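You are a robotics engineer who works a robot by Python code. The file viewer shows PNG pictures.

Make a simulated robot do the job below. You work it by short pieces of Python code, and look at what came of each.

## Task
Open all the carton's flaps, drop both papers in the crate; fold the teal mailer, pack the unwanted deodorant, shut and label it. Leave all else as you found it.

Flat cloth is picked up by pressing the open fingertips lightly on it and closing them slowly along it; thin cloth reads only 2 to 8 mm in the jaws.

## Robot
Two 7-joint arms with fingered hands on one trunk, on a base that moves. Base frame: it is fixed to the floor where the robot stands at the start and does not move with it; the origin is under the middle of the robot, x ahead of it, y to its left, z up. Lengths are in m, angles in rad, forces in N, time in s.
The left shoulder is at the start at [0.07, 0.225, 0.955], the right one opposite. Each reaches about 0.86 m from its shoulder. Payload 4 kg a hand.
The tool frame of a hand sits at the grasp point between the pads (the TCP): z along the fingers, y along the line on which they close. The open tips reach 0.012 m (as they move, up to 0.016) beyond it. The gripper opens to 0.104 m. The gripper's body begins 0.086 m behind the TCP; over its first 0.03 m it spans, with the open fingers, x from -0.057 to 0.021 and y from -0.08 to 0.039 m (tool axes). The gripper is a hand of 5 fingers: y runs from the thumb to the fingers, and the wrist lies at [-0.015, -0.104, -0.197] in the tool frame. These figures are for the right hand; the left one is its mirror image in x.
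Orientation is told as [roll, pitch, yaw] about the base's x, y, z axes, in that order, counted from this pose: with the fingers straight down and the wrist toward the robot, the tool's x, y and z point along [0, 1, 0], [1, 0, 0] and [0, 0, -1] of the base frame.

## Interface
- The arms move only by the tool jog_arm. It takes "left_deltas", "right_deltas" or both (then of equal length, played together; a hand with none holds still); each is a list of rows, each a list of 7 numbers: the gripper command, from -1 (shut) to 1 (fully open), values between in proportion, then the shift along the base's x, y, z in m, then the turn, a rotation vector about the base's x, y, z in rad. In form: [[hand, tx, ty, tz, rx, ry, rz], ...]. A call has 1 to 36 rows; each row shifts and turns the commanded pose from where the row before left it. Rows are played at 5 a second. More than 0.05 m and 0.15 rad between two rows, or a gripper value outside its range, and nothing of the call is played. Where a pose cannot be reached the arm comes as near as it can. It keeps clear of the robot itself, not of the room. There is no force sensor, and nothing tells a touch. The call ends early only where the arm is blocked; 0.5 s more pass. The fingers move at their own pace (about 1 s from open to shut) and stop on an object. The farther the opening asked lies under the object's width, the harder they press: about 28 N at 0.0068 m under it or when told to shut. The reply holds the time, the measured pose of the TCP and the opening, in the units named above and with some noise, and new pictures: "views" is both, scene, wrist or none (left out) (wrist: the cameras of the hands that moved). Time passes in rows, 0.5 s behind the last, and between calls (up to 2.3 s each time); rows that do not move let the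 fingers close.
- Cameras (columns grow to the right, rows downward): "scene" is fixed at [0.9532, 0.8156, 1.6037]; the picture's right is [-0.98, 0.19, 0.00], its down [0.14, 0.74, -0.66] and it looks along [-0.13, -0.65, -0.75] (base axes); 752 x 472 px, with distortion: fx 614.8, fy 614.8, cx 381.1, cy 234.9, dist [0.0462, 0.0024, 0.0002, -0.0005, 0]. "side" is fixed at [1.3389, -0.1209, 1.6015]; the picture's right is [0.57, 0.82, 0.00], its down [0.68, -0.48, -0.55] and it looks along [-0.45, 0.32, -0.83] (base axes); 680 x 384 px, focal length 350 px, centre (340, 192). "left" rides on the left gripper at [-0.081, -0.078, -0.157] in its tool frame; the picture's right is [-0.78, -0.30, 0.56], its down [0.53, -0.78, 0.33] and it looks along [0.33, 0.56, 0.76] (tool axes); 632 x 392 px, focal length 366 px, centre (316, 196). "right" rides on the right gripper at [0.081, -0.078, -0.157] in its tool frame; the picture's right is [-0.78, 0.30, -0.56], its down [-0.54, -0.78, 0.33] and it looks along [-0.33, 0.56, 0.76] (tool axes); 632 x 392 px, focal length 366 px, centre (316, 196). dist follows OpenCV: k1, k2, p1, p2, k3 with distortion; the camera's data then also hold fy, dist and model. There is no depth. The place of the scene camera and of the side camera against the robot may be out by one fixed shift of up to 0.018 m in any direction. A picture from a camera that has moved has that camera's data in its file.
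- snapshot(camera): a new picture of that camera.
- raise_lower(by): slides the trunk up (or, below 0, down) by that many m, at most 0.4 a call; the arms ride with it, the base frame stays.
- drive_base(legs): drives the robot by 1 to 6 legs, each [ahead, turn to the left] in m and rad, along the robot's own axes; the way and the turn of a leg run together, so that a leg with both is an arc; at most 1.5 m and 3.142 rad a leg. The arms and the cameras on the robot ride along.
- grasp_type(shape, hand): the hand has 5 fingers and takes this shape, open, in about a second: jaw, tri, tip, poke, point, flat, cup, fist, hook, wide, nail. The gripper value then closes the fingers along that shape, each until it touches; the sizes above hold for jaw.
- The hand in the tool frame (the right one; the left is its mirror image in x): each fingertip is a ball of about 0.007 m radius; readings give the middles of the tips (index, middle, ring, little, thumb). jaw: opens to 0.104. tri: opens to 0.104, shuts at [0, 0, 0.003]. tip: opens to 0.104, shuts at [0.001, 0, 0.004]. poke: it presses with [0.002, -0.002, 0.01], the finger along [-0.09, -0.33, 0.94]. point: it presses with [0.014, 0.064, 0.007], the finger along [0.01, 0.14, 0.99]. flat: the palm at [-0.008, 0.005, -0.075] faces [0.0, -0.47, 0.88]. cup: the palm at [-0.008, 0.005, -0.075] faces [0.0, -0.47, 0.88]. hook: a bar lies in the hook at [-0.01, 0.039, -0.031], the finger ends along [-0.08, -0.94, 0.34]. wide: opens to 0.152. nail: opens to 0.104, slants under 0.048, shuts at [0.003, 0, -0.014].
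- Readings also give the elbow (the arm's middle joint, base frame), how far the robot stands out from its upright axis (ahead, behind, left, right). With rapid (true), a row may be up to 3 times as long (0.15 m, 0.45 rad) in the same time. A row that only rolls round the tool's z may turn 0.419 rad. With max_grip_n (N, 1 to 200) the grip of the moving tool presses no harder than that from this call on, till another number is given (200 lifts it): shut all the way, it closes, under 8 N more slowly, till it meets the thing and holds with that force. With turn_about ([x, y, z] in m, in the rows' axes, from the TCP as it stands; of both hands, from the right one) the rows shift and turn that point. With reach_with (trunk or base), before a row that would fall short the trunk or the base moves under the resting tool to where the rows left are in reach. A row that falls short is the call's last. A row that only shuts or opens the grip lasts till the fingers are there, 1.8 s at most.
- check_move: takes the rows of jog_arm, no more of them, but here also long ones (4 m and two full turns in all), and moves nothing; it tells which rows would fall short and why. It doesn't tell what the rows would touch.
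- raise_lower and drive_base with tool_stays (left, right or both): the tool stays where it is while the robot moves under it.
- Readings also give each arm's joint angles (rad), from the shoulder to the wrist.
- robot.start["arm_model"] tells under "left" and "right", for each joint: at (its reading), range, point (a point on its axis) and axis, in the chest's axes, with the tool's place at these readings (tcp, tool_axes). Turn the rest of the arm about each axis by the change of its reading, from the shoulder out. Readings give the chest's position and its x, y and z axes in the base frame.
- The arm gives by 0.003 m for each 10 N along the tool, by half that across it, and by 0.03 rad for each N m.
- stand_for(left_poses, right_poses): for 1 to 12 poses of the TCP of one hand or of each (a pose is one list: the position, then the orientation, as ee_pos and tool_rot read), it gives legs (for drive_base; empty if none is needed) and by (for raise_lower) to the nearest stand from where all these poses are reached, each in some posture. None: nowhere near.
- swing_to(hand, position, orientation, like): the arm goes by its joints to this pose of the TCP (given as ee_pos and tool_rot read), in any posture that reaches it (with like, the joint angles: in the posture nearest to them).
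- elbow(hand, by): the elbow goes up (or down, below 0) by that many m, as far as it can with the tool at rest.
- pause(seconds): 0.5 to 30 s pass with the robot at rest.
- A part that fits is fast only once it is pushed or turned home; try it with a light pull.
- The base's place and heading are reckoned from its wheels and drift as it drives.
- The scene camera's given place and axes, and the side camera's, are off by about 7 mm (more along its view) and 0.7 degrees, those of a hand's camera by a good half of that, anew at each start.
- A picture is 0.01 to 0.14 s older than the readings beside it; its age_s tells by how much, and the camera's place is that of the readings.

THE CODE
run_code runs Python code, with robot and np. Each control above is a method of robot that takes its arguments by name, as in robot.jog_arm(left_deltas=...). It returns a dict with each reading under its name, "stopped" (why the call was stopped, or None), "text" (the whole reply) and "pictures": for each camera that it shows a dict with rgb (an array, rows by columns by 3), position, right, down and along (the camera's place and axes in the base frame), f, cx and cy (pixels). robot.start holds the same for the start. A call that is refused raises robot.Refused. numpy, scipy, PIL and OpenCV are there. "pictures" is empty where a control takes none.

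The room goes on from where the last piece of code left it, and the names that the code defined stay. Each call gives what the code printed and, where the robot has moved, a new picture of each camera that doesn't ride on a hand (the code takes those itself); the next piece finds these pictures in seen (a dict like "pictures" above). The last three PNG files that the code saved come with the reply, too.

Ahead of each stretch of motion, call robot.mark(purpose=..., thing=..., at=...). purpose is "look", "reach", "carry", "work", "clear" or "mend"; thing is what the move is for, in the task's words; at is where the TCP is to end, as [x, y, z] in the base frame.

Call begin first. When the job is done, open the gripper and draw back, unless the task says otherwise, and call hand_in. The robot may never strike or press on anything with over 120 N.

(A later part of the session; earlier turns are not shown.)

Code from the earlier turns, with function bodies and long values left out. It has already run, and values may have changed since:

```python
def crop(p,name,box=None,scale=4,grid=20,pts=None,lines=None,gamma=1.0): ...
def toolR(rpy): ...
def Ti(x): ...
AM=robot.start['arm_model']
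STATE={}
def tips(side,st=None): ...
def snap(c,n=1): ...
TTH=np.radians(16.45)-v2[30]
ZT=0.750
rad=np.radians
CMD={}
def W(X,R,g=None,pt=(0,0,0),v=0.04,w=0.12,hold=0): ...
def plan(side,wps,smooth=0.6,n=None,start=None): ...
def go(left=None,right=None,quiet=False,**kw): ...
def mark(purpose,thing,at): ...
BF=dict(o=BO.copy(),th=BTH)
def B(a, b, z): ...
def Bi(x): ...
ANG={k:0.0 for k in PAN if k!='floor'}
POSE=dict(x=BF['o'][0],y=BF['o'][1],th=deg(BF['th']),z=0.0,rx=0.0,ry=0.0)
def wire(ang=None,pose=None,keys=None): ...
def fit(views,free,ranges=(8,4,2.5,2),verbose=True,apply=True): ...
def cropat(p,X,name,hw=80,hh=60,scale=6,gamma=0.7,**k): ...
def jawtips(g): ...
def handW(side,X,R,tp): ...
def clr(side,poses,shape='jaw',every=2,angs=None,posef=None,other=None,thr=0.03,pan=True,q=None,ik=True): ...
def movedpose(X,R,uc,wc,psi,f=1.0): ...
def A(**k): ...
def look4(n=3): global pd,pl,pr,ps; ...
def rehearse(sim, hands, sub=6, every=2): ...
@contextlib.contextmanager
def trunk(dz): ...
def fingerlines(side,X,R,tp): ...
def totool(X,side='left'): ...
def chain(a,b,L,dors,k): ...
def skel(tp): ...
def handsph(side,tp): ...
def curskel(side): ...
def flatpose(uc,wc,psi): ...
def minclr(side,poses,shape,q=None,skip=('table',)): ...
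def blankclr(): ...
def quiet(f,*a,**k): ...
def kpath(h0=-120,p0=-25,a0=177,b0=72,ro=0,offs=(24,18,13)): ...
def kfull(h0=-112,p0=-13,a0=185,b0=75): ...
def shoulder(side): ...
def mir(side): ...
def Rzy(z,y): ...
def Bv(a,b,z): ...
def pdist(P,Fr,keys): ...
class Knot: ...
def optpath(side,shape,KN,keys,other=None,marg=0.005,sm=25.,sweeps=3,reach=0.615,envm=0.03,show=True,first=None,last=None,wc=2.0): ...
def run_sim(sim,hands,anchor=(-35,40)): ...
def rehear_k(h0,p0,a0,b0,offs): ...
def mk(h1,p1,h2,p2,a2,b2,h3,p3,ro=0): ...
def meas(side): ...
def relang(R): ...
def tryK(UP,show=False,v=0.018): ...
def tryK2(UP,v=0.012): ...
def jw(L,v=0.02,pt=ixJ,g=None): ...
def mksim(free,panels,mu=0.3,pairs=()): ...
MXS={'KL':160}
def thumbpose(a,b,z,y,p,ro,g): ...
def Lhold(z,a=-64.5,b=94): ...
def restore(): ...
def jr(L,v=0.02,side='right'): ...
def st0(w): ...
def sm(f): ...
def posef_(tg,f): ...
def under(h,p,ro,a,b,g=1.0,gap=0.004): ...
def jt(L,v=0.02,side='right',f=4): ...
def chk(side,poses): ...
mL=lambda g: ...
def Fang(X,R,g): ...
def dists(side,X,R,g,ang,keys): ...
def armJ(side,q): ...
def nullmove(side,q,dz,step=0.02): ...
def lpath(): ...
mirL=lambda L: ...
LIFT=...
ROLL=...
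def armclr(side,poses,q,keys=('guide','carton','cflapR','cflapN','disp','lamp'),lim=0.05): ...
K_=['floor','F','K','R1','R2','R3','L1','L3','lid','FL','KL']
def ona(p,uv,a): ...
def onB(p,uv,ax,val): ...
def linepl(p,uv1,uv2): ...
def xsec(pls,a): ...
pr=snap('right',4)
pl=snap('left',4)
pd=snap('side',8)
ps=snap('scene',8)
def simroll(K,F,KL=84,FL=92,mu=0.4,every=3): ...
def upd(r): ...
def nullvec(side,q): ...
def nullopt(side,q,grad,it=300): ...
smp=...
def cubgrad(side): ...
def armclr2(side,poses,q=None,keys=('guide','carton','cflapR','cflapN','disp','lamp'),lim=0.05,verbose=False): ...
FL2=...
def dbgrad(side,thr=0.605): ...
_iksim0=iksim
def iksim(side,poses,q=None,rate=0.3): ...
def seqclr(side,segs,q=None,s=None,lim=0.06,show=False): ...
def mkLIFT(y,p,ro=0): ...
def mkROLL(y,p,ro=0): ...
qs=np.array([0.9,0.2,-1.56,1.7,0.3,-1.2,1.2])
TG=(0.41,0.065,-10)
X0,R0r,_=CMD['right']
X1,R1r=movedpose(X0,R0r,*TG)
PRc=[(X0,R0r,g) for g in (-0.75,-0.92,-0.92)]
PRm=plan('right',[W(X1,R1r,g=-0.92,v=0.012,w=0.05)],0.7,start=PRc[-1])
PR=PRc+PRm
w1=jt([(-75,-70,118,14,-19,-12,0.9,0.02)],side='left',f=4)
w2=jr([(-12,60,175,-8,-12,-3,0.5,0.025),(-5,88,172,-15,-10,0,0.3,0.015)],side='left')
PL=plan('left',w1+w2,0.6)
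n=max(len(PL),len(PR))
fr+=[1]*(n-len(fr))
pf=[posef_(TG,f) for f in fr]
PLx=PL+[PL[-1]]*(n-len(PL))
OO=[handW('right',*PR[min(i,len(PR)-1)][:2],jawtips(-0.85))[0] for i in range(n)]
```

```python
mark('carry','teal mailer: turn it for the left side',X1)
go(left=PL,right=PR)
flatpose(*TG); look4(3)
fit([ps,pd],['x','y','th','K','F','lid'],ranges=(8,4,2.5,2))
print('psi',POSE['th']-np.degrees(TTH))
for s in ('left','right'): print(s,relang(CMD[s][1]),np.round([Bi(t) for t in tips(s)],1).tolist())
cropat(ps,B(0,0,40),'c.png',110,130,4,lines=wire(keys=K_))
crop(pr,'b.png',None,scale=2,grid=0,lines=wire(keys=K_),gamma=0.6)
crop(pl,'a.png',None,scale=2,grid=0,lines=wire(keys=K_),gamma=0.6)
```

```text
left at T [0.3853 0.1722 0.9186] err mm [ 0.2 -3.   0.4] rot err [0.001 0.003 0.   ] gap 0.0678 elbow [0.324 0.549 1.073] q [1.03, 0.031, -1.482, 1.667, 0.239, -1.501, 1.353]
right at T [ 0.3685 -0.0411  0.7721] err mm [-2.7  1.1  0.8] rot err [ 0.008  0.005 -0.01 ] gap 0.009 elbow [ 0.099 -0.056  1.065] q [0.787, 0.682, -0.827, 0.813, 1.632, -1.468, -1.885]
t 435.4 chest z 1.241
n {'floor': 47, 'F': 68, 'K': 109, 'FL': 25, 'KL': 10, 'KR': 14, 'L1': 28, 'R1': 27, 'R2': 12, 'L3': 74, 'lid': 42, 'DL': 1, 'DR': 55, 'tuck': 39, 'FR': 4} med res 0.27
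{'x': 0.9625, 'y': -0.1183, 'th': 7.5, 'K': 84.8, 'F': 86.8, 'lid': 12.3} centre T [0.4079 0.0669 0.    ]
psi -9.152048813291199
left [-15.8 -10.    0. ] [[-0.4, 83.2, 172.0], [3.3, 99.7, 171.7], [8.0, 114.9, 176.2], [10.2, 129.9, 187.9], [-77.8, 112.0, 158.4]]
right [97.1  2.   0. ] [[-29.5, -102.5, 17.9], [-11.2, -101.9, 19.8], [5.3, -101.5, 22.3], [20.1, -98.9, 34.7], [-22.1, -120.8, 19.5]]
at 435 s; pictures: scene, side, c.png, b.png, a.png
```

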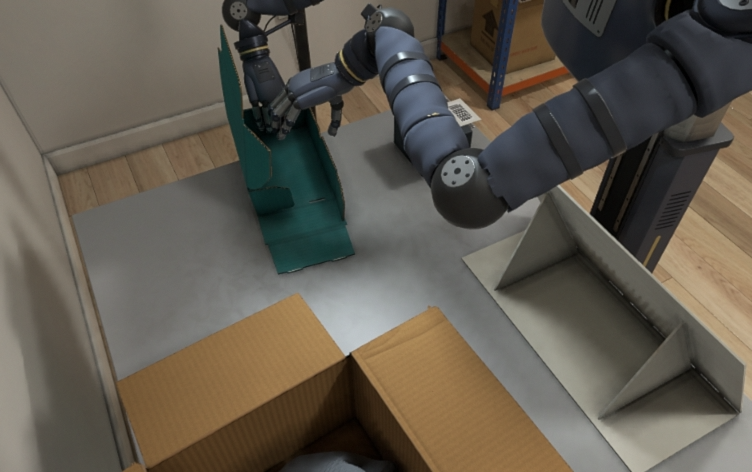

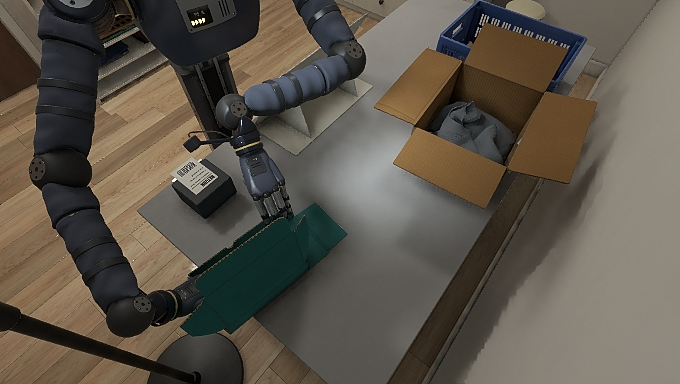

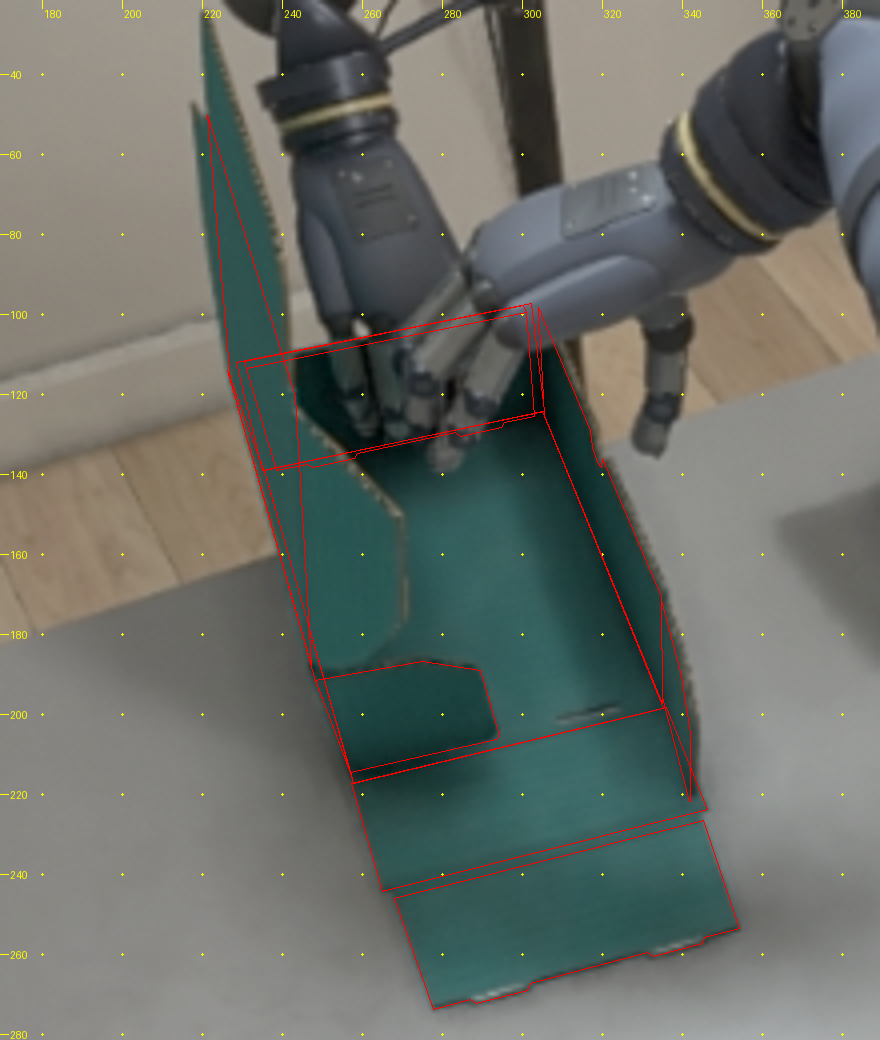

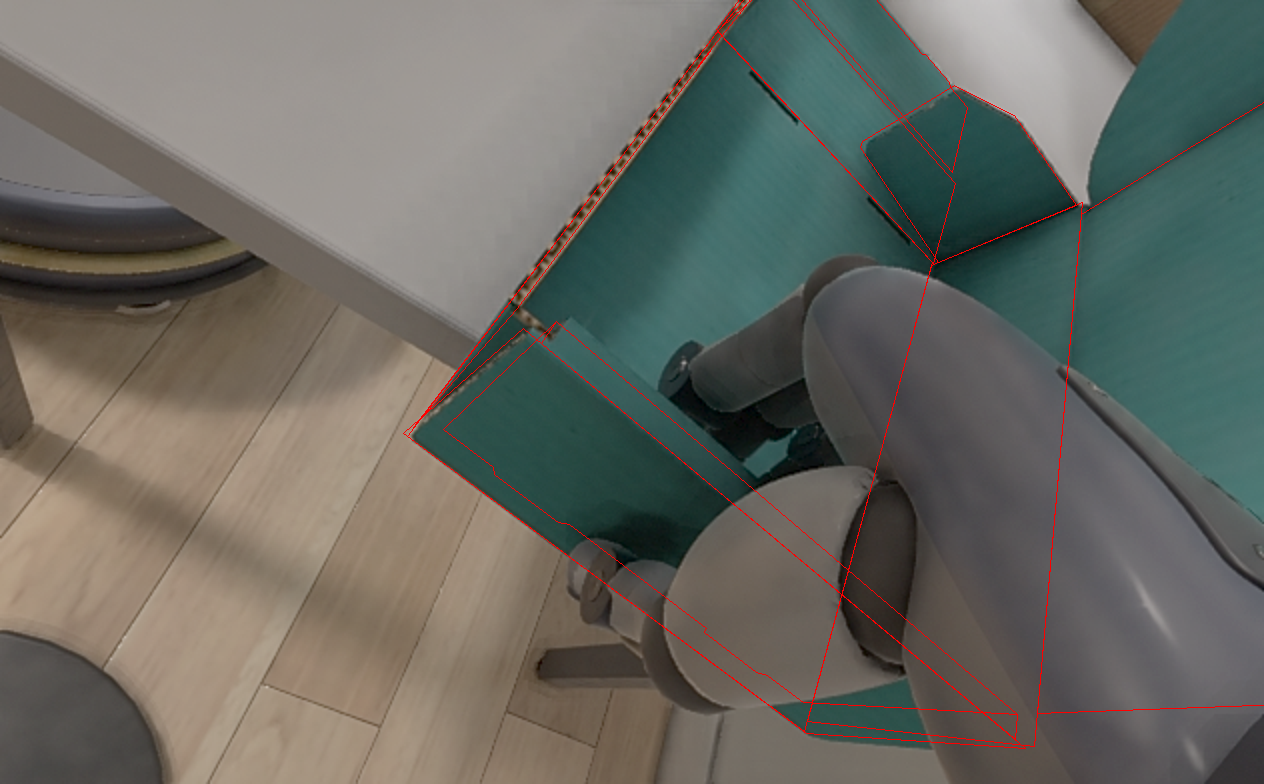

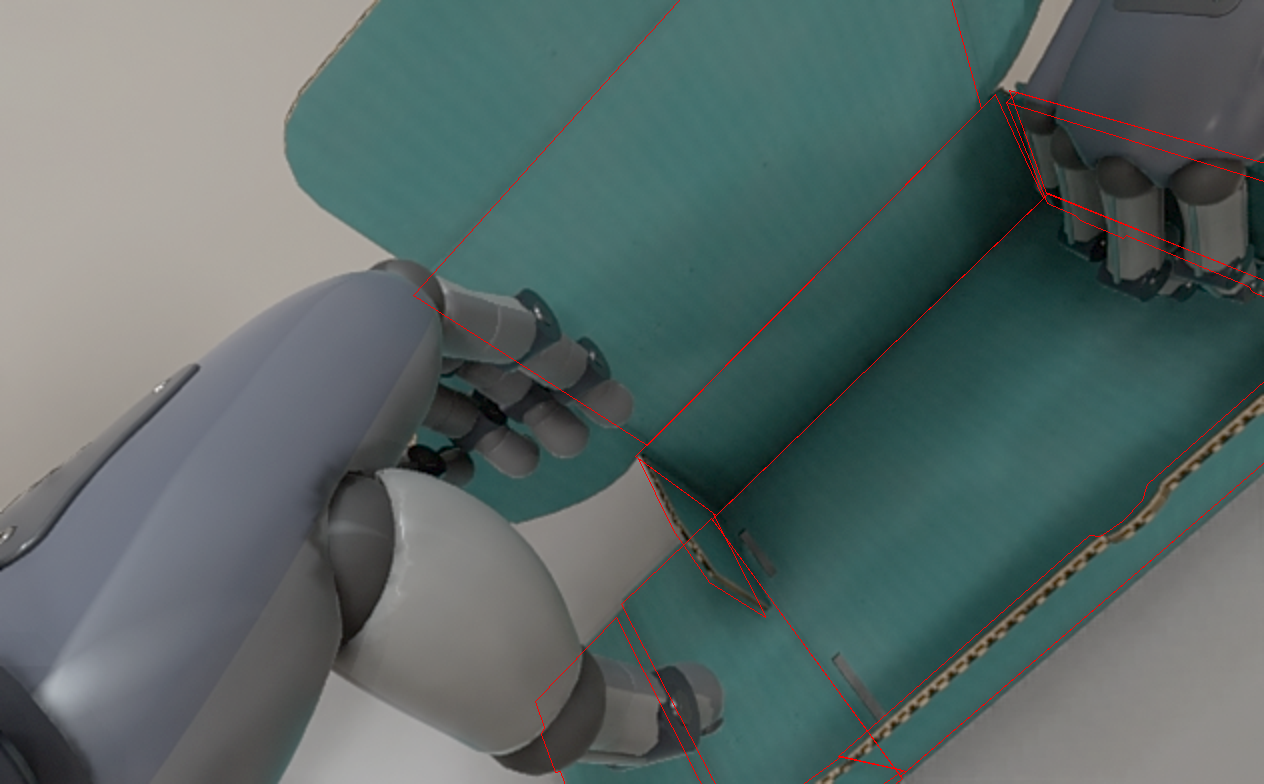

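```python
POSE_now=dict(POSE); BF_now={k:(v.copy() if hasattr(v,'copy') else v) for k,v in BF.items()}
X,R,g=CMD['right']
wr=jt([(-21,-131,24,97,2,0,-0.5,0.005),(-21,-132,70,95,2,0,-0.2,0.02),(-22,-118,94,92,1,0,0.4,0.015),(-22,-93,88,90,1,0,1,0.012),(-22,-91,60,88,1,0,1,0.014),(-22,-91,22,88,1,0,1,0.014),(-22,-92,1,88,1,0,1,0.006)])
PR=plan('right',wr,0.4); print(len(PR))
SLn=handW('left',*CMD['left'][:2],jawtips(0.3))[0]
clr('right',PR,every=1,other=SLn,thr=0.035)
SRa=handW('right',*PR[-1][:2],jawtips(1))[0]; SRa[:,2]+=0.01
wl=jr([(35,84,162,-15,-10,0,.3),(80,85,152,-18,-12,0,.3),(122,86,132,-22,-15,0,.3),(140,86,114,-25,-15,0,.3)],0.016,side='left')
PL=plan('left',wl,0.5); print(len(PL))
s=mksim(['lid','DL','tuck'],['lid','DL','tuck','K','KL'],0.5,[]); MXS['DL']=68
res=rehearse(s,[('left',PL,'jaw')],every=1)
clr('left',PL,every=3,other=SRa,pan=False,thr=0.05); chk('left',PL);
```

```text
20
0 [ 0.37  -0.042  0.772] q [ 0.8   0.68 -0.85  0.81  1.63 -1.46 -1.89] | FR/index 1, KR/ring 6, R1/thumb 0, R3/index -3
1 [ 0.368 -0.039  0.775] q [ 0.79  0.7  -0.86  0.85  1.65 -1.45 -1.86] | FR/thumb 6, R1/thumb 4, R3/index 7
2 [ 0.367 -0.036  0.788] q [ 0.79  0.73 -0.87  0.92  1.67 -1.45 -1.81] | R1/thumb 6
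3 [ 0.368 -0.033  0.807] q [ 0.8   0.77 -0.87  1.    1.68 -1.45 -1.75] | R1/thumb 7
4 [ 0.369 -0.028  0.823] q [ 0.81  0.8  -0.88  1.06  1.7  -1.45 -1.68] | R1/thumb 5, R2/thumb 6
5 [ 0.371 -0.017  0.833] q [ 0.81  0.82 -0.89  1.12  1.72 -1.43 -1.62] | R1/thumb 6, R2/thumb 6
6 [ 0.372 -0.005  0.842] q [ 0.81  0.83 -0.9   1.18  1.73 -1.41 -1.56] | 
7 [0.375 0.006 0.844] q [ 0.81  0.83 -0.91  1.21  1.73 -1.38 -1.52] | 
8 [0.377 0.017 0.842] q [ 0.81  0.82 -0.93  1.24  1.73 -1.36 -1.48] | 
9 [0.379 0.029 0.84 ] q [ 0.81  0.82 -0.94  1.26  1.72 -1.33 -1.45] | 
10 [0.381 0.037 0.835] q [ 0.81  0.81 -0.95  1.27  1.72 -1.31 -1.43] | 
11 [0.382 0.039 0.822] q [ 0.8   0.79 -0.96  1.24  1.71 -1.28 -1.43] | 
12 [0.383 0.039 0.809] q [ 0.78  0.78 -0.97  1.21  1.71 -1.25 -1.45] | 
13 [0.383 0.039 0.795] q [ 0.77  0.76 -0.97  1.18  1.71 -1.24 -1.48] | 
14 [0.383 0.039 0.781] q [ 0.76  0.74 -0.98  1.14  1.7  -1.23 -1.51] | 
15 [0.383 0.039 0.771] q [ 0.75  0.72 -0.98  1.11  1.7  -1.22 -1.53] | floor/middle 6
16 [0.383 0.039 0.765] q [ 0.75  0.71 -0.98  1.09  1.7  -1.21 -1.55] | table/middle 3, floor/middle 0
17 [0.383 0.039 0.759] q [ 0.75  0.7  -0.98  1.07  1.7  -1.21 -1.56] | table/middle -3, floor/middle -6
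18 [0.383 0.039 0.753] q [ 0.74  0.69 -0.98  1.05  1.7  -1.2  -1.58] | table/middle -9, floor/thumb -8
19 [0.383 0.038 0.752] q [ 0.74  0.69 -0.98  1.04  1.7  -1.2  -1.58] | table/middle -10, floor/thumb -8
12
0 lid 12 DL 33 tuck -2 | F [0 0 0] 
1 lid 12 DL 33 tuck -2 | F [0 0 0] 
2 lid 11 DL 32 tuck -2 | F [0 0 0] 
3 lid 5 DL 28 tuck -2 | F [1 0 0] DL/LlittleM 0, DL/Llittle 0
4 lid -1 DL 24 tuck -2 | F [ 1  0 -1] DL/LlittleM 1, DL/Llittle 1
5 lid -10 DL 25 tuck -2 | F [ 2  1 -1] DL/LringM 1, DL/Lring 1
6 lid -18 DL 23 tuck -2 | F [ 3  1 -1] DL/LringM 1, DL/Lring 2
7 lid -28 DL 18 tuck -2 | F [ 5  1 -1] DL/Lring 5
8 lid -38 DL 15 tuck -2 | F [ 6  1 -2] DL/Lring 7
9 lid -48 DL 14 tuck -2 | F [ 6  1 -3] DL/Lring 7
10 lid -56 DL 15 tuck -2 | F [ 6  1 -4] DL/Lring 7
11 lid -58 DL 15 tuck -2 | F [ 5  1 -4] DL/Lring 7
rest {'lid': 12, 'DL': 33, 'tuck': -2}
0 [0.389 0.175 0.917] q [ 1.04  0.04 -1.49  1.66  0.24 -1.49  1.36] | 
3 [0.43  0.166 0.906] q [ 1.07  0.03 -1.49  1.52  0.27 -1.35  1.33] | 
6 [0.476 0.161 0.892] q [ 1.08  0.05 -1.5   1.38  0.27 -1.15  1.26] | 
9 [0.518 0.158 0.867] q [ 1.08  0.04 -1.52  1.2   0.26 -0.91  1.2 ] | 
11 [0.53  0.157 0.857] q [ 1.08  0.03 -1.53  1.13  0.29 -0.83  1.16] | 
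every row is in reach
left fingertips at the last pose, as now bent (base frame): [[1.09, -0.017, 0.865], [1.095, -0.001, 0.865], [1.1, 0.014, 0.869], [1.102, 0.03, 0.881], [1.015, 0.013, 0.845]]
at 435 s; pictures: scene, side
```

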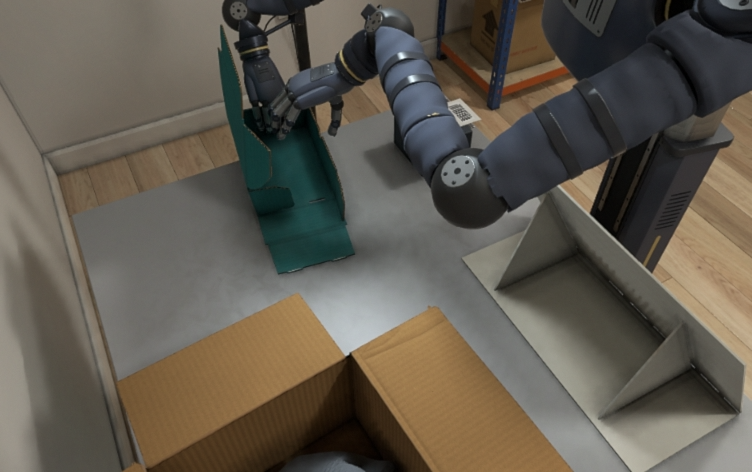

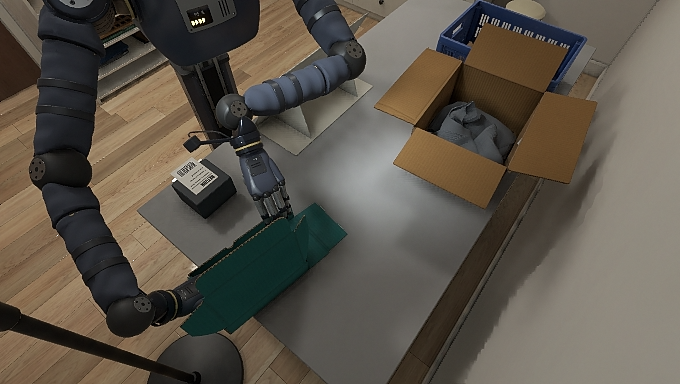

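```python
wr=jt([(-21,-134,26,97,2,0,-0.45,0.005),(-21,-136,72,95,2,0,-0.2,0.02),(-22,-120,96,92,1,0,0.4,0.015),(-22,-93,90,90,1,0,1,0.012),(-22,-91,60,88,1,0,1,0.014),(-22,-91,22,88,1,0,1,0.014),(-22,-92,0,88,1,0,1,0.006)])
PR=[(X,R,-0.6)]; PR+=plan('right',wr,0.4,start=PR[0]); print(len(PR))
mark('reach','teal mailer: hold its floor down',PR[-1][0])
go(right=PR)
look4(3)
fit([ps,pd],['x','y','th','K','F','lid'],ranges=(6,3,2.5,2))
print('psi',POSE['th']-np.degrees(TTH))
for s in ('left','right'): print(s,relang(CMD[s][1]),np.round([Bi(t) for t in tips(s)],1).tolist())
cropat(ps,B(0,0,40),'c.png',110,130,4,lines=wire(keys=K_))
crop(pl,'a.png',None,scale=2,grid=0,lines=wire(keys=K_),gamma=0.6)
```

```text
22
right at T [0.3827 0.0386 0.7624] err mm [-0.5  0.  11.4] rot err [ 0.036 -0.007 -0.007] gap 0.094 elbow [ 0.078 -0.044  1.039] q [0.67, 0.663, -0.799, 1.052, 1.62, -1.281, -1.59]
t 440.9 chest z 1.2415
n {'floor': 46, 'F': 61, 'K': 105, 'FL': 27, 'KL': 10, 'KR': 11, 'L1': 27, 'R1': 22, 'R2': 11, 'L3': 74, 'lid': 43, 'DL': 2, 'DR': 55, 'tuck': 38, 'FR': 1} med res 0.26
{'x': 0.9624, 'y': -0.1188, 'th': 7.6, 'K': 84.7, 'F': 86.7, 'lid': 12.4} centre T [0.4076 0.0665 0.    ]
psi -9.107587344505433
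left [-15.9 -10.   -0. ] [[-1.1, 84.2, 173.1], [2.6, 100.7, 172.8], [7.3, 115.9, 177.3], [9.5, 131.0, 189.0], [-78.5, 113.1, 159.3]]
right [88.  1.  0.] [[-23.8, 27.5, 9.7], [-7.5, 27.2, 10.0], [10.6, 26.5, 13.6], [24.8, 23.7, 32.3], [-23.7, -92.2, 11.0]]
at 442 s; pictures: scene, side, c.png, a.png
```

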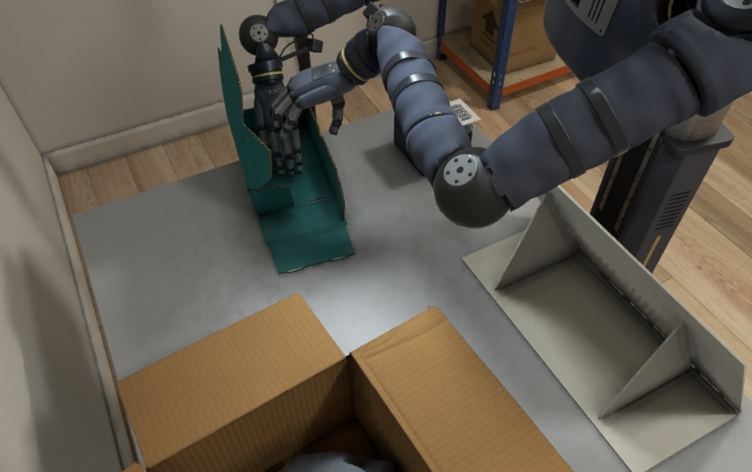

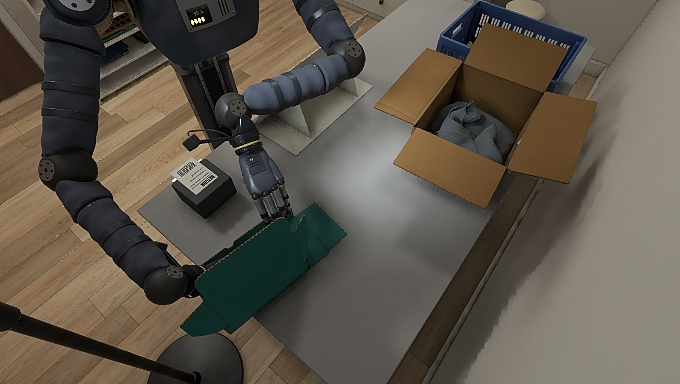

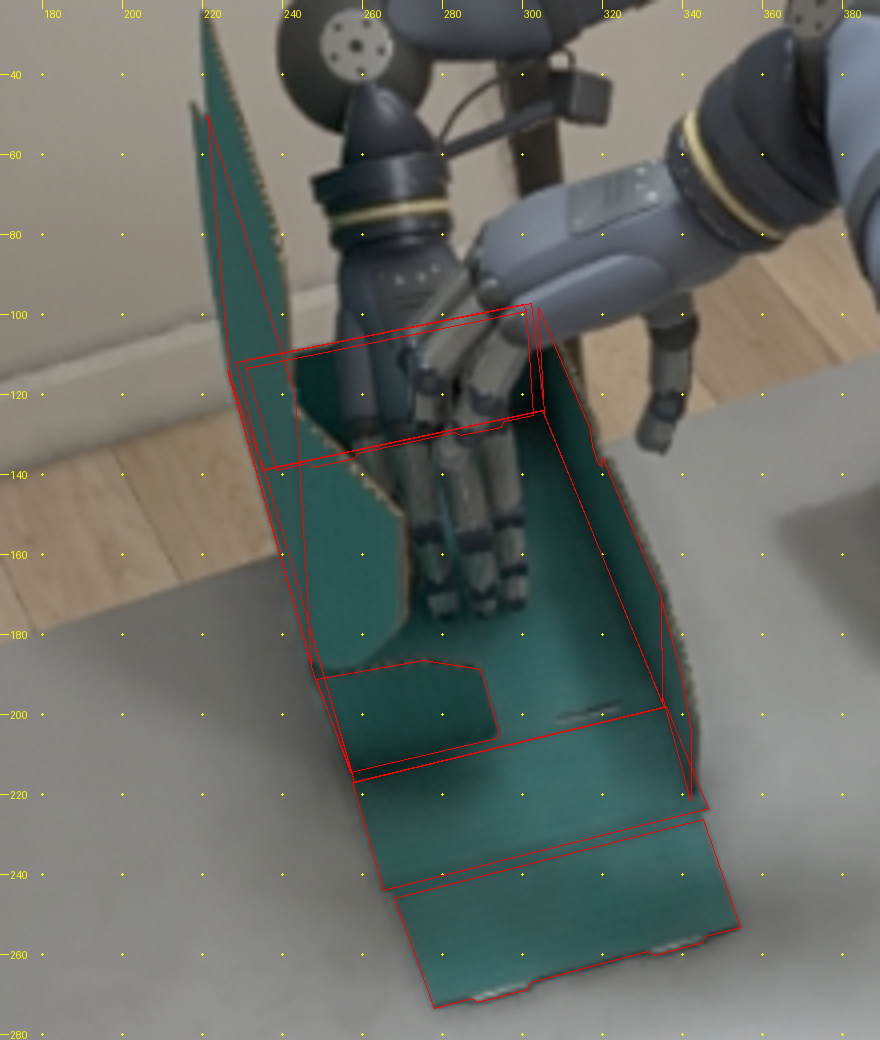

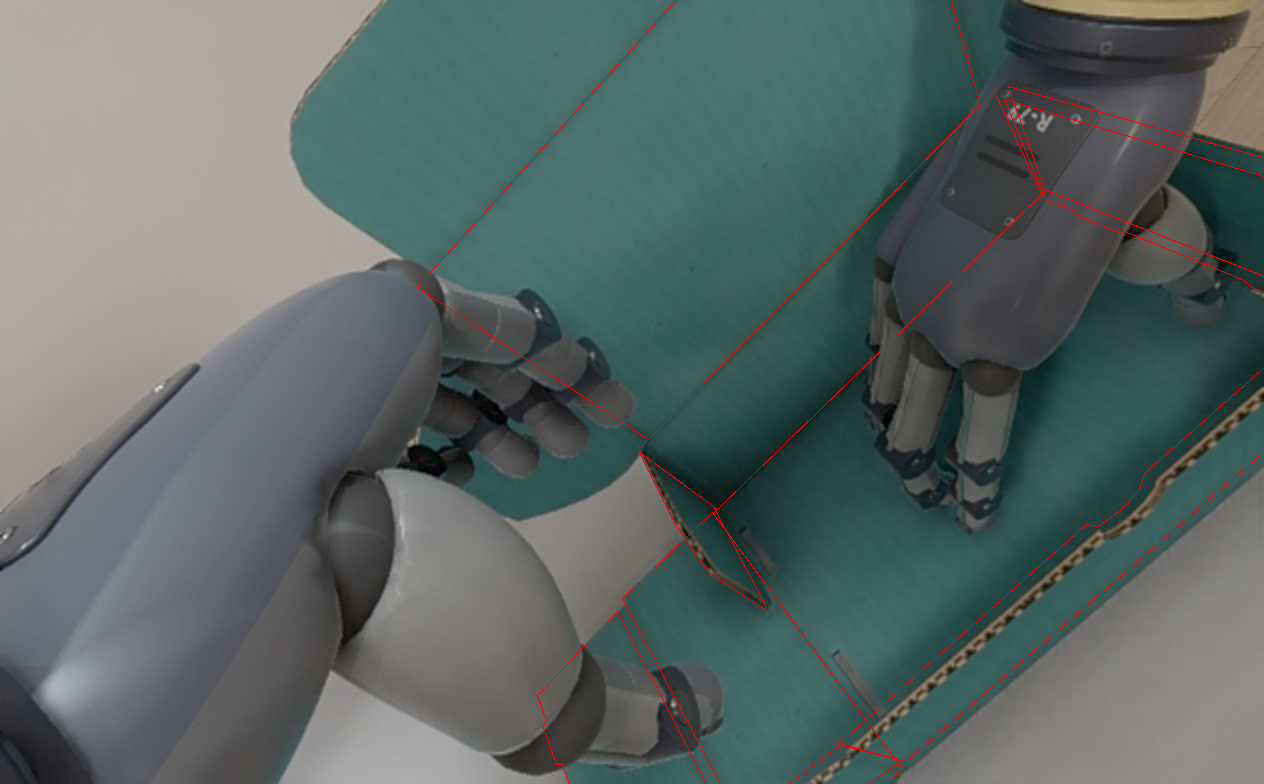

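```python
wl=jr([(35,84,162,-15,-10,0,.3),(80,85,152,-18,-12,0,.3),(122,86,132,-22,-15,0,.3),(142,86,113,-25,-15,0,.3)],0.016,side='left')
PL=plan('left',wl,0.5); PL+=[PL[-1]]
mark('work','teal mailer: lean the lid back out of the way',PL[-1][0])
go(left=PL)
ps=snap('scene',3); pd=snap('side',3)
a_=A(lid=-55,DL=18,K=82); keep=dict(ANG); ANG.update(a_)
a_,p_=fit([ps,pd],['x','y','th','K','lid','DL','tuck'],ranges=(10,5,2.5,2),apply=False); ANG.update(keep)
cropat(ps,B(60,0,40),'c.png',130,130,4,lines=wire(a_,p_,keys=K_+['DL','tuck']))
cropat(pd,B(60,0,40),'b.png',100,90,5,lines=wire(a_,p_,keys=K_+['DL','tuck']))
```

```text
left at T [0.5271 0.1555 0.8608] err mm [-3.9 -2.2  5.1] rot err [-0.003  0.001 -0.002] gap 0.0686 elbow [0.33  0.543 1.082] q [1.063, 0.023, -1.489, 1.117, 0.288, -0.833, 1.117]
t 445.4 chest z 1.2412
n {'floor': 6, 'F': 46, 'K': 17, 'FL': 28, 'KL': 10, 'L1': 17, 'R1': 30, 'R2': 25, 'L3': 58, 'lid': 5, 'DL': 50, 'DR': 56, 'tuck': 81, 'FR': 4, 'KR': 1} med res 0.27
{'x': 0.9632, 'y': -0.1169, 'th': 6.7, 'K': 85.0, 'lid': -56.4, 'DL': 11.3, 'tuck': 3.3} centre T [0.409  0.0681 0.    ]
at 446 s; pictures: scene, side, c.png, b.png
```

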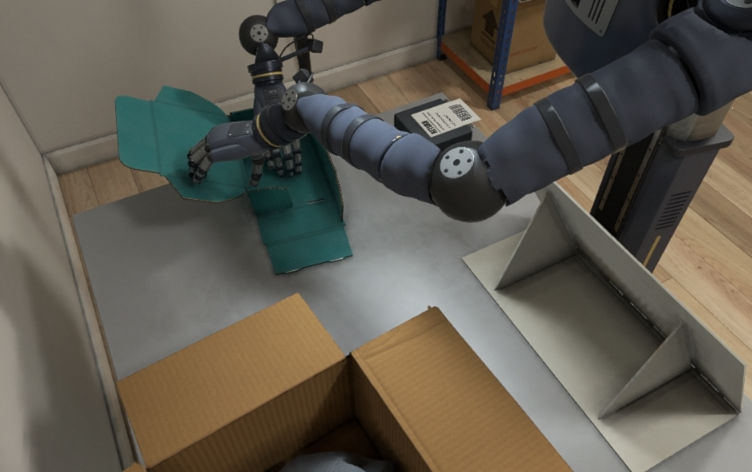

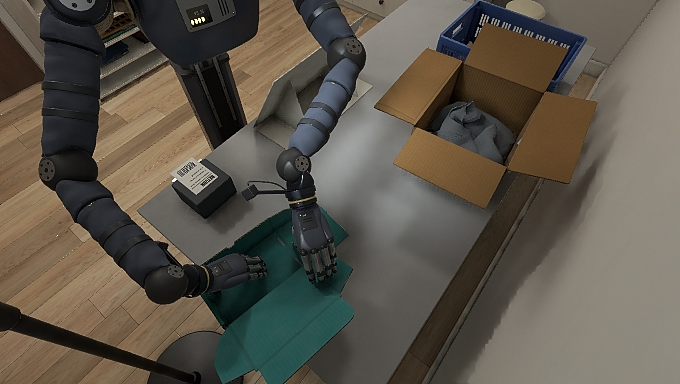

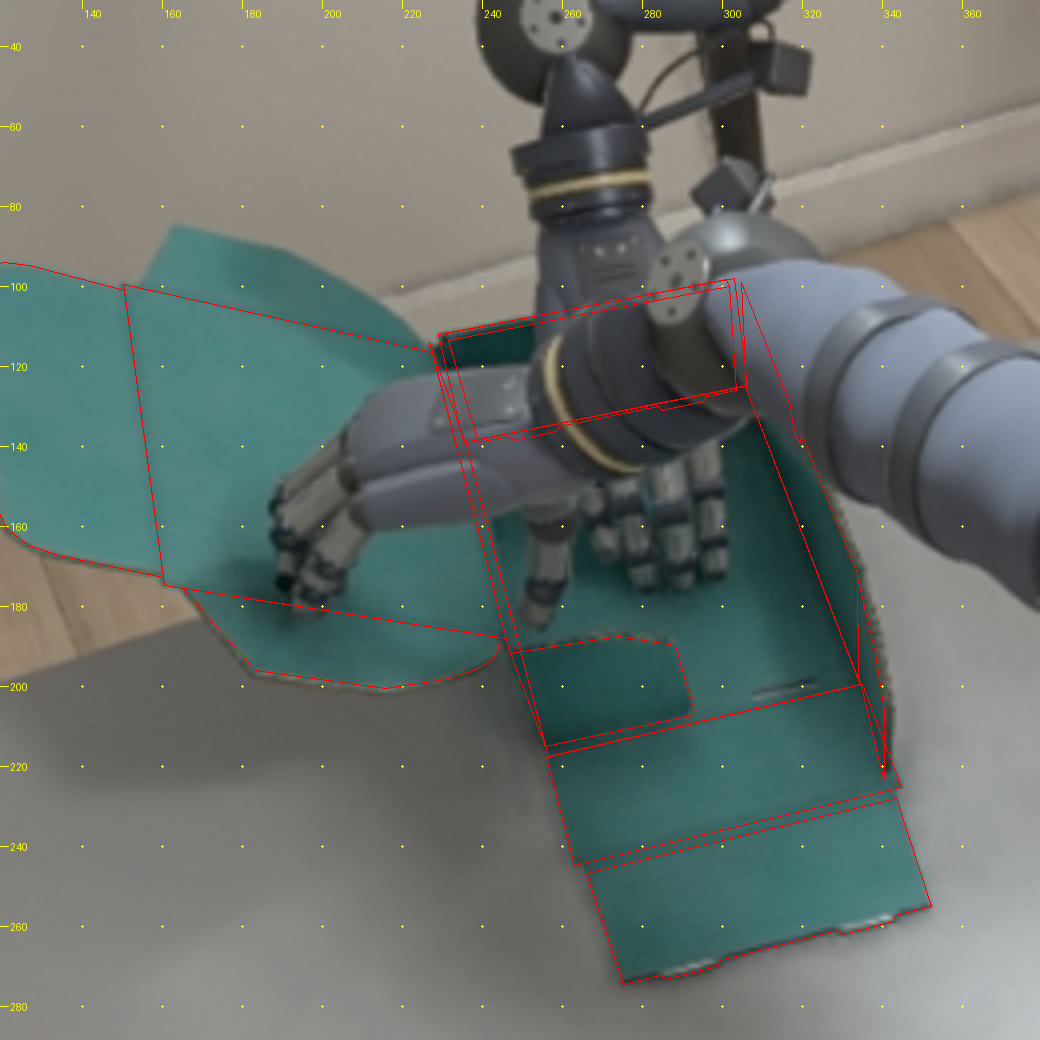

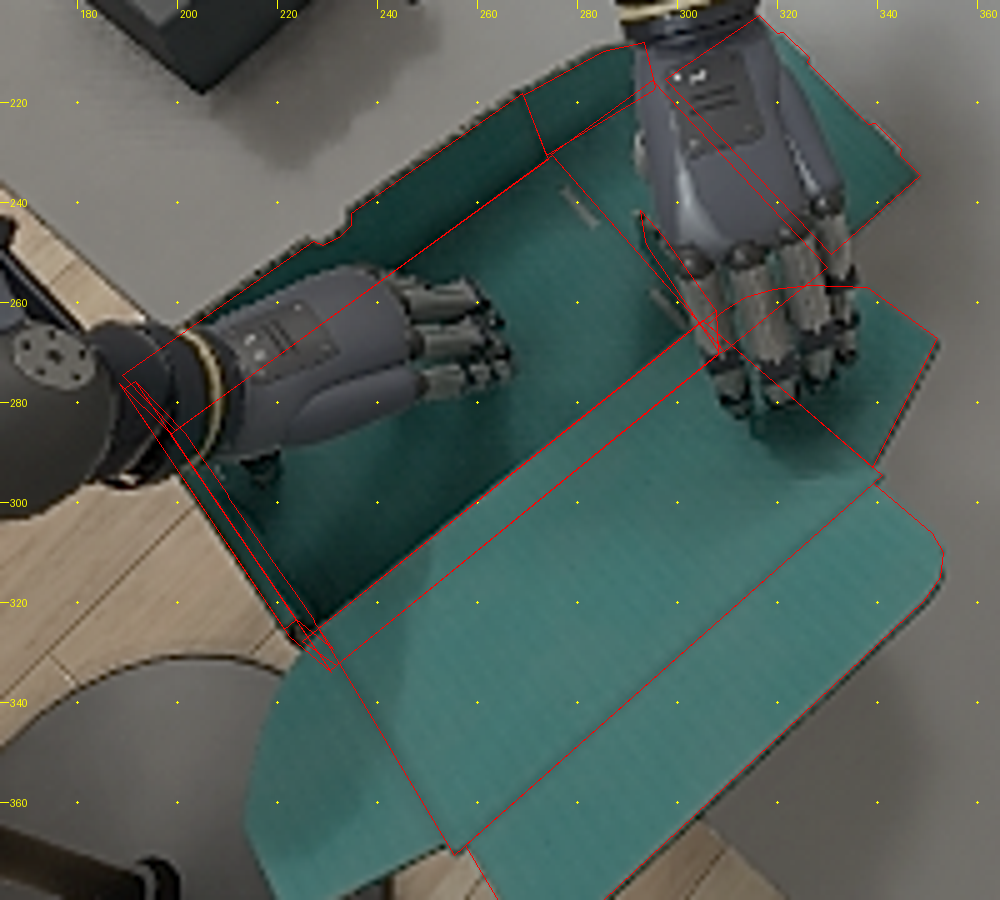

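```python
POSE.update(x=0.9628,y=-0.118,th=7.2); BF['o']=np.array([POSE['x'],POSE['y'],ZT]); BF['th']=rad(POSE['th'])
wl=jr([(115,88,138,-22,-13,0,.3,0.016),(60,95,155,-18,-6,0,.35,0.02),(0,115,150,-16,2,0,.4,0.025),(-70,155,125,-15,10,0,.55,0.025),(-100,166,92,-15,10,0,.6,0.02)],side='left')
PL=plan('left',wl,0.5); print(len(PL))
SRa=handW('right',np.array(STATE['right_ee_pos']),toolR(STATE['right_tool_rot']),jawtips(1))[0]
clr('left',PL,every=2,other=SRa,angs=A(lid=-70,DL=0),thr=0.05); r_=chk('left',PL)
mark('reach','teal mailer: front-left ear',PL[-1][0])
go(left=PL)
ps=snap('scene',3); pd=snap('side',3); pl=snap('left',2)
best=None
for l0 in (-30,-15,0,10):
    ANG.update(lid=l0,DL=28)
    try: a_,p_=fit([ps,pd],['x','y','th','K','lid','DL','tuck'],ranges=(12,5,2.5,2),apply=False)
    except Exception as e: print(e)
cropat(ps,B(60,0,40),'c.png',130,130,4)
cropat(pd,B(60,0,40),'b.png',100,90,5)
```

```text
16
0 [0.529 0.157 0.858] q [ 1.06  0.03 -1.49  1.11  0.28 -0.83  1.12] | 
2 [0.508 0.161 0.878] q [ 1.07  0.05 -1.48  1.24  0.3  -0.98  1.15] | 
4 [0.473 0.169 0.894] q [ 1.09  0.06 -1.47  1.38  0.36 -1.16  1.18] | 
6 [0.434 0.183 0.904] q [ 1.09  0.08 -1.46  1.5   0.43 -1.32  1.22] | 
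8 [0.391 0.205 0.904] q [ 1.09  0.11 -1.46  1.63  0.51 -1.46  1.27] | 
10 [0.354 0.233 0.895] q [ 1.08  0.16 -1.5   1.76  0.57 -1.53  1.34] | 
12 [0.321 0.259 0.88 ] q [ 1.07  0.2  -1.55  1.85  0.61 -1.56  1.42] | 
14 [0.299 0.271 0.856] q [ 1.04  0.22 -1.62  1.9   0.56 -1.54  1.49] | 
15 [0.296 0.272 0.854] q [ 1.04  0.23 -1.64  1.9   0.56 -1.53  1.5 ] | 
every row is in reach
left fingertips at the last pose, as now bent (base frame): [[0.835, 0.033, 0.844], [0.837, 0.05, 0.844], [0.841, 0.066, 0.848], [0.848, 0.08, 0.86], [0.755, 0.05, 0.86]]
left at T [0.2957 0.2693 0.8552] err mm [ 0.2 -3.2  1.6] rot err [-0.001  0.002  0.005] gap 0.0837 elbow [0.311 0.613 1.042] q [0.916, 0.213, -1.513, 1.899, 0.473, -1.607, 1.395]
t 452.5 chest z 1.2417
n {'floor': 5, 'F': 68, 'K': 16, 'FL': 35, 'FR': 3, 'KL': 10, 'L1': 17, 'R1': 32, 'R2': 28, 'L3': 72, 'lid': 7, 'DL': 40, 'DR': 60, 'tuck': 84} med res 0.24
{'x': 0.9631, 'y': -0.1165, 'th': 6.8, 'K': 84.7, 'lid': -30.9, 'DL': 22.6, 'tuck': 2.3} centre T [0.409  0.0685 0.    ]
n {'floor': 5, 'F': 68, 'K': 15, 'FL': 35, 'FR': 4, 'KL': 10, 'L1': 17, 'R1': 32, 'R2': 28, 'L3': 72, 'lid': 1, 'DL': 4, 'DR': 13, 'tuck': 4} med res 0.25
{'x': 0.9632, 'y': -0.1166, 'th': 6.8, 'K': 83.4, 'lid': -23.6, 'DL': 15.2, 'tuck': 34.9} centre T [0.409  0.0683 0.    ]
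n {'floor': 4, 'F': 68, 'K': 16, 'FL': 35, 'FR': 3, 'KL': 10, 'L1': 17, 'R1': 26, 'R2': 24, 'L3': 72, 'lid': 5, 'DL': 9, 'DR': 10, 'tuck': 5} med res 0.22
{'x': 0.9632, 'y': -0.1165, 'th': 6.9, 'K': 83.0, 'lid': -0.7, 'DL': 4.7, 'tuck': 8.1} centre T [0.4091 0.0684 0.    ]
n {'floor': 4, 'F': 69, 'K': 15, 'FL': 35, 'FR': 4, 'KL': 10, 'L1': 17, 'R1': 27, 'R2': 25, 'L3': 72, 'lid': 4, 'DL': 2, 'DR': 9, 'tuck': 3} med res 0.21
{'x': 0.9632, 'y': -0.1165, 'th': 6.8, 'K': 83.3, 'lid': -3.2, 'DL': -9.5, 'tuck': -30.3} centre T [0.4091 0.0685 0.    ]
at 454 s; pictures: scene, side, c.png, b.png
```

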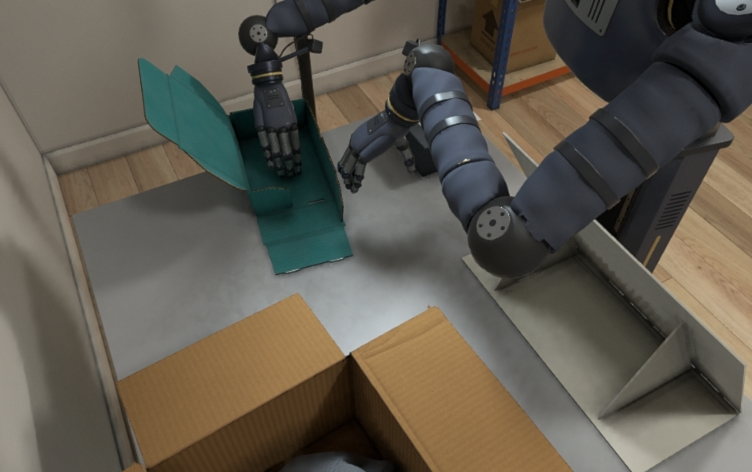

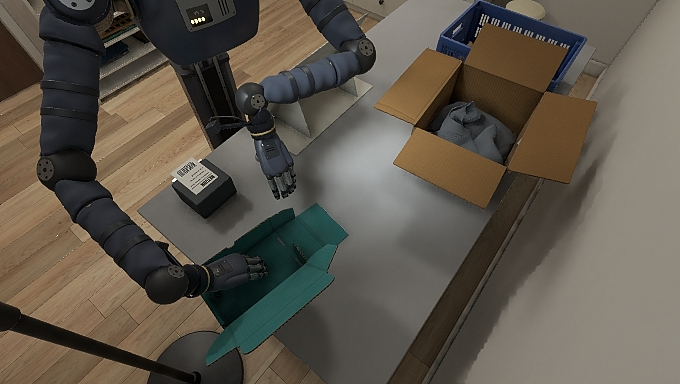

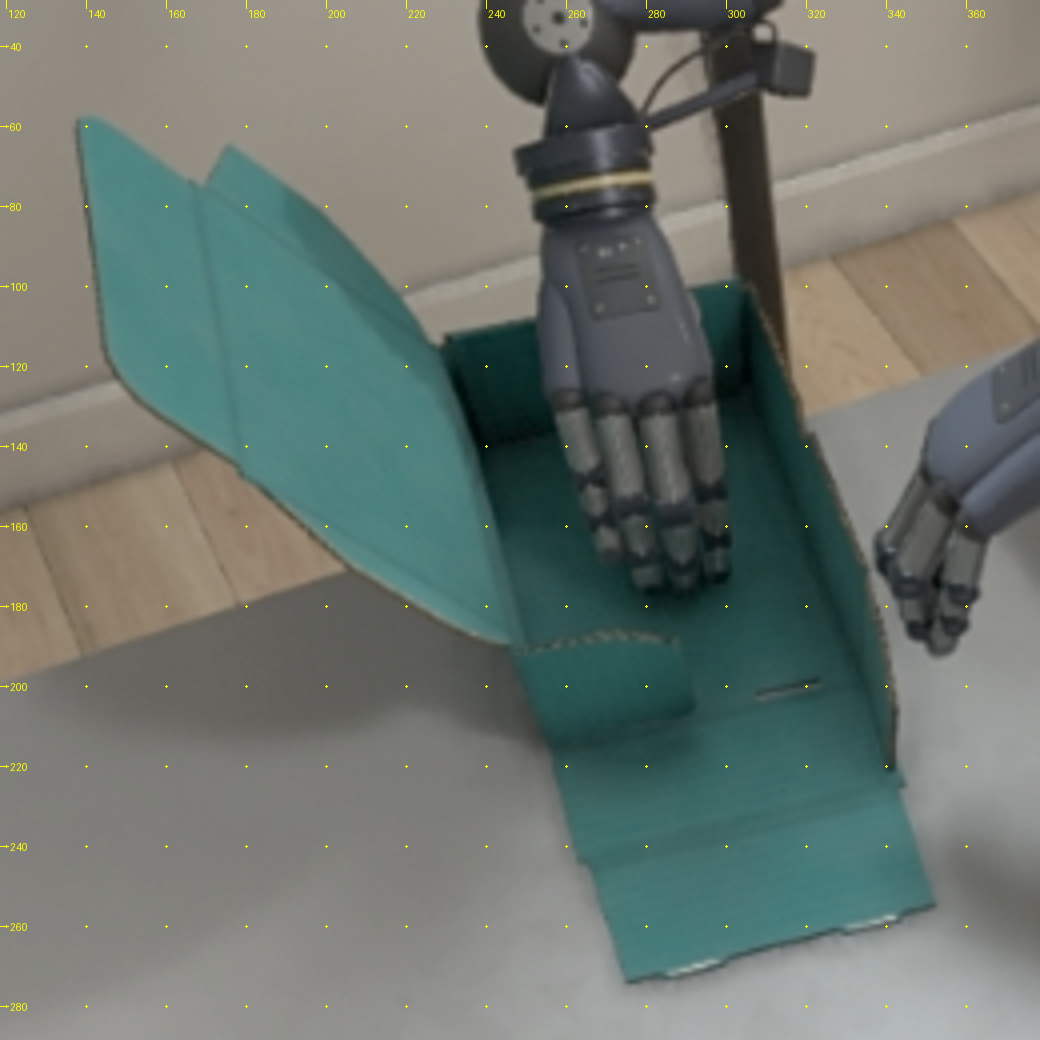

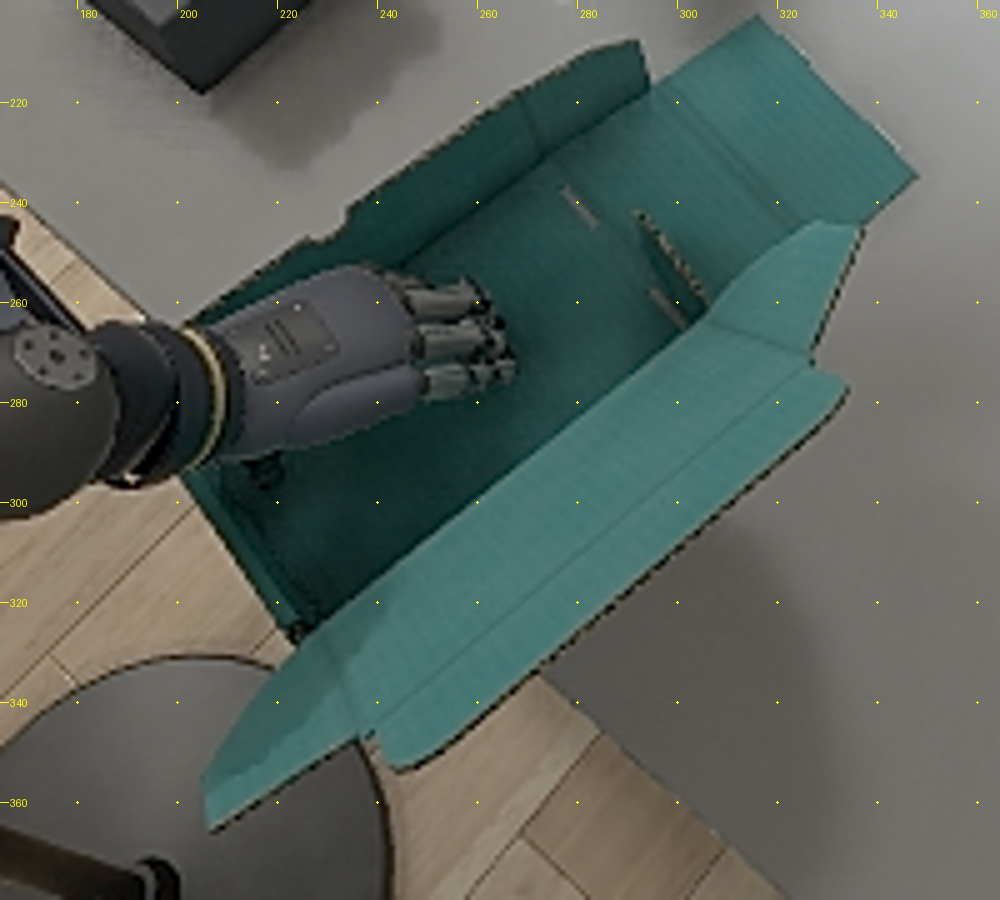

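```python
ANG.update(lid=-31,DL=22.6,tuck=2.3,K=84.7)
fit([ps,pd],['x','y','th','K','F','lid','DL','tuck','FL','DR'],ranges=(4,2.5,2))
POSE_now=dict(POSE); BF_now={k:(v.copy() if hasattr(v,'copy') else v) for k,v in BF.items()}
FL2=[(-97,165,50,-15,10,0,.6),(-78,163,36,-15,10,0,.6),(-46,152,34,-16,8,0,.6),(-29,122,34,-18,5,0,.7),(-31,90,34,-20,4,0,.7),(-45,73,32,-20,4,0,.4),(-60,66,28,-20,4,0,-.35)]
PL=plan('left',jr(FL2,0.013,side='left'),0.4); print(len(PL))
MXS['FL']=25
s=mksim(['FL','F','KL'],['FL','F','KL','floor','L1'],0.5,[('FL','floor',1),('FL','L1',1),('FL','KL',1)])
res=rehearse(s,[('left',PL,'jaw')],every=1)
clr('left',PL,every=2,other=SRa,pan=False,thr=0.05); r_=chk('left',PL)
```

```text
n {'floor': 5, 'F': 68, 'K': 17, 'FL': 35, 'FR': 6, 'KL': 10, 'L1': 16, 'R1': 31, 'R2': 28, 'L3': 72, 'lid': 6, 'DL': 40, 'DR': 61, 'tuck': 84} med res 0.25
{'x': 0.9634, 'y': -0.1165, 'th': 6.8, 'K': 84.9, 'F': 86.5, 'lid': -31.1, 'DL': 22.5, 'tuck': 2.4, 'FL': 5.2, 'DR': 1.5} centre T [0.4092 0.0683 0.    ]
18
0 FL 5 F 87 KL 84 | F [0 0 0] 
1 FL 5 F 87 KL 84 | F [0 0 0] 
2 FL 5 F 87 KL 84 | F [0 0 0] 
3 FL 5 F 87 KL 84 | F [0 0 0] 
4 FL 11 F 90 KL 84 | F [0 0 0] FL/LmiddleM 0
5 FL 17 F 95 KL 84 | F [ 1  0 -1] FL/LmiddleM 1, FL/L1 1
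6 FL 23 F 99 KL 84 | F [ 9 -5  0] FL/LmiddleM 10, FL/L1 17
7 FL 34 F 99 KL 84 | F [19 -5 -4] FL/LmiddleM 17, FL/Lmiddle 3, FL/L1 33
8 FL 46 F 98 KL 84 | F [ 26 -11  -2] FL/LindexM 19, FL/Lindex 7, FL/LmiddleM 3, FL/L1 37
9 FL 68 F 93 KL 84 | F [ 4 -4 -1] FL/LindexM 5, FL/L1 4
10 FL 84 F 92 KL 84 | F [ 2 -3  0] FL/LindexM 3, FL/L1 1
11 FL 99 F 92 KL 84 | F [ 1 -3  0] FL/LindexM 3
12 FL 114 F 91 KL 84 | F [ 0 -3 -1] FL/LindexM 3
13 FL 124 F 86 KL 84 | F [ 0 -2 -1] FL/LindexM 2
14 FL 136 F 84 KL 84 | F [-1 -2  0] FL/Lindex 3
15 FL 149 F 82 KL 84 | F [-1 -2 -1] FL/Lindex 3
16 FL 164 F 78 KL 84 | F [-2 -1 -1] FL/Lindex 3
17 FL 167 F 79 KL 84 | F [-2 -2 -1] FL/Lindex 3
rest {'FL': 93, 'F': 87, 'KL': 84}
0 [0.297 0.272 0.851] q [ 0.93  0.23 -1.53  1.9   0.48 -1.59  1.4 ] | guide/arm 42
2 [0.3   0.273 0.827] q [ 0.92  0.23 -1.58  1.85  0.46 -1.52  1.42] | guide/arm 41
4 [0.308 0.271 0.806] q [ 0.92  0.23 -1.61  1.78  0.44 -1.45  1.41] | guide/arm 39
6 [0.328 0.263 0.797] q [ 0.92  0.21 -1.61  1.7   0.45 -1.38  1.38] | guide/arm 40
8 [0.349 0.251 0.794] q [ 0.94  0.19 -1.61  1.63  0.44 -1.33  1.34] | guide/arm 43
10 [0.357 0.23  0.792] q [ 0.94  0.14 -1.61  1.56  0.41 -1.29  1.32] | guide/arm 41
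12 [0.356 0.207 0.791] q [ 0.93  0.08 -1.61  1.5   0.39 -1.26  1.3 ] | guide/arm 38
14 [0.349 0.185 0.79 ] q [ 0.92  0.02 -1.6   1.43  0.38 -1.26  1.29] | guide/arm 34, other/indexM 36
16 [0.344 0.163 0.784] q [ 0.9  -0.05 -1.6   1.35  0.36 -1.24  1.28] | guide/arm 28, other/middleP 27
17 [0.344 0.161 0.783] q [ 0.9  -0.06 -1.59  1.33  0.36 -1.24  1.28] | guide/arm 27, other/middleP 25
every row is in reach
left fingertips at the last pose, as now bent (base frame): [[0.919, -0.066, 0.778], [0.923, -0.049, 0.778], [0.928, -0.034, 0.781], [0.93, -0.019, 0.796], [0.826, -0.038, 0.786]]
at 456 s; pictures: scene, side
```

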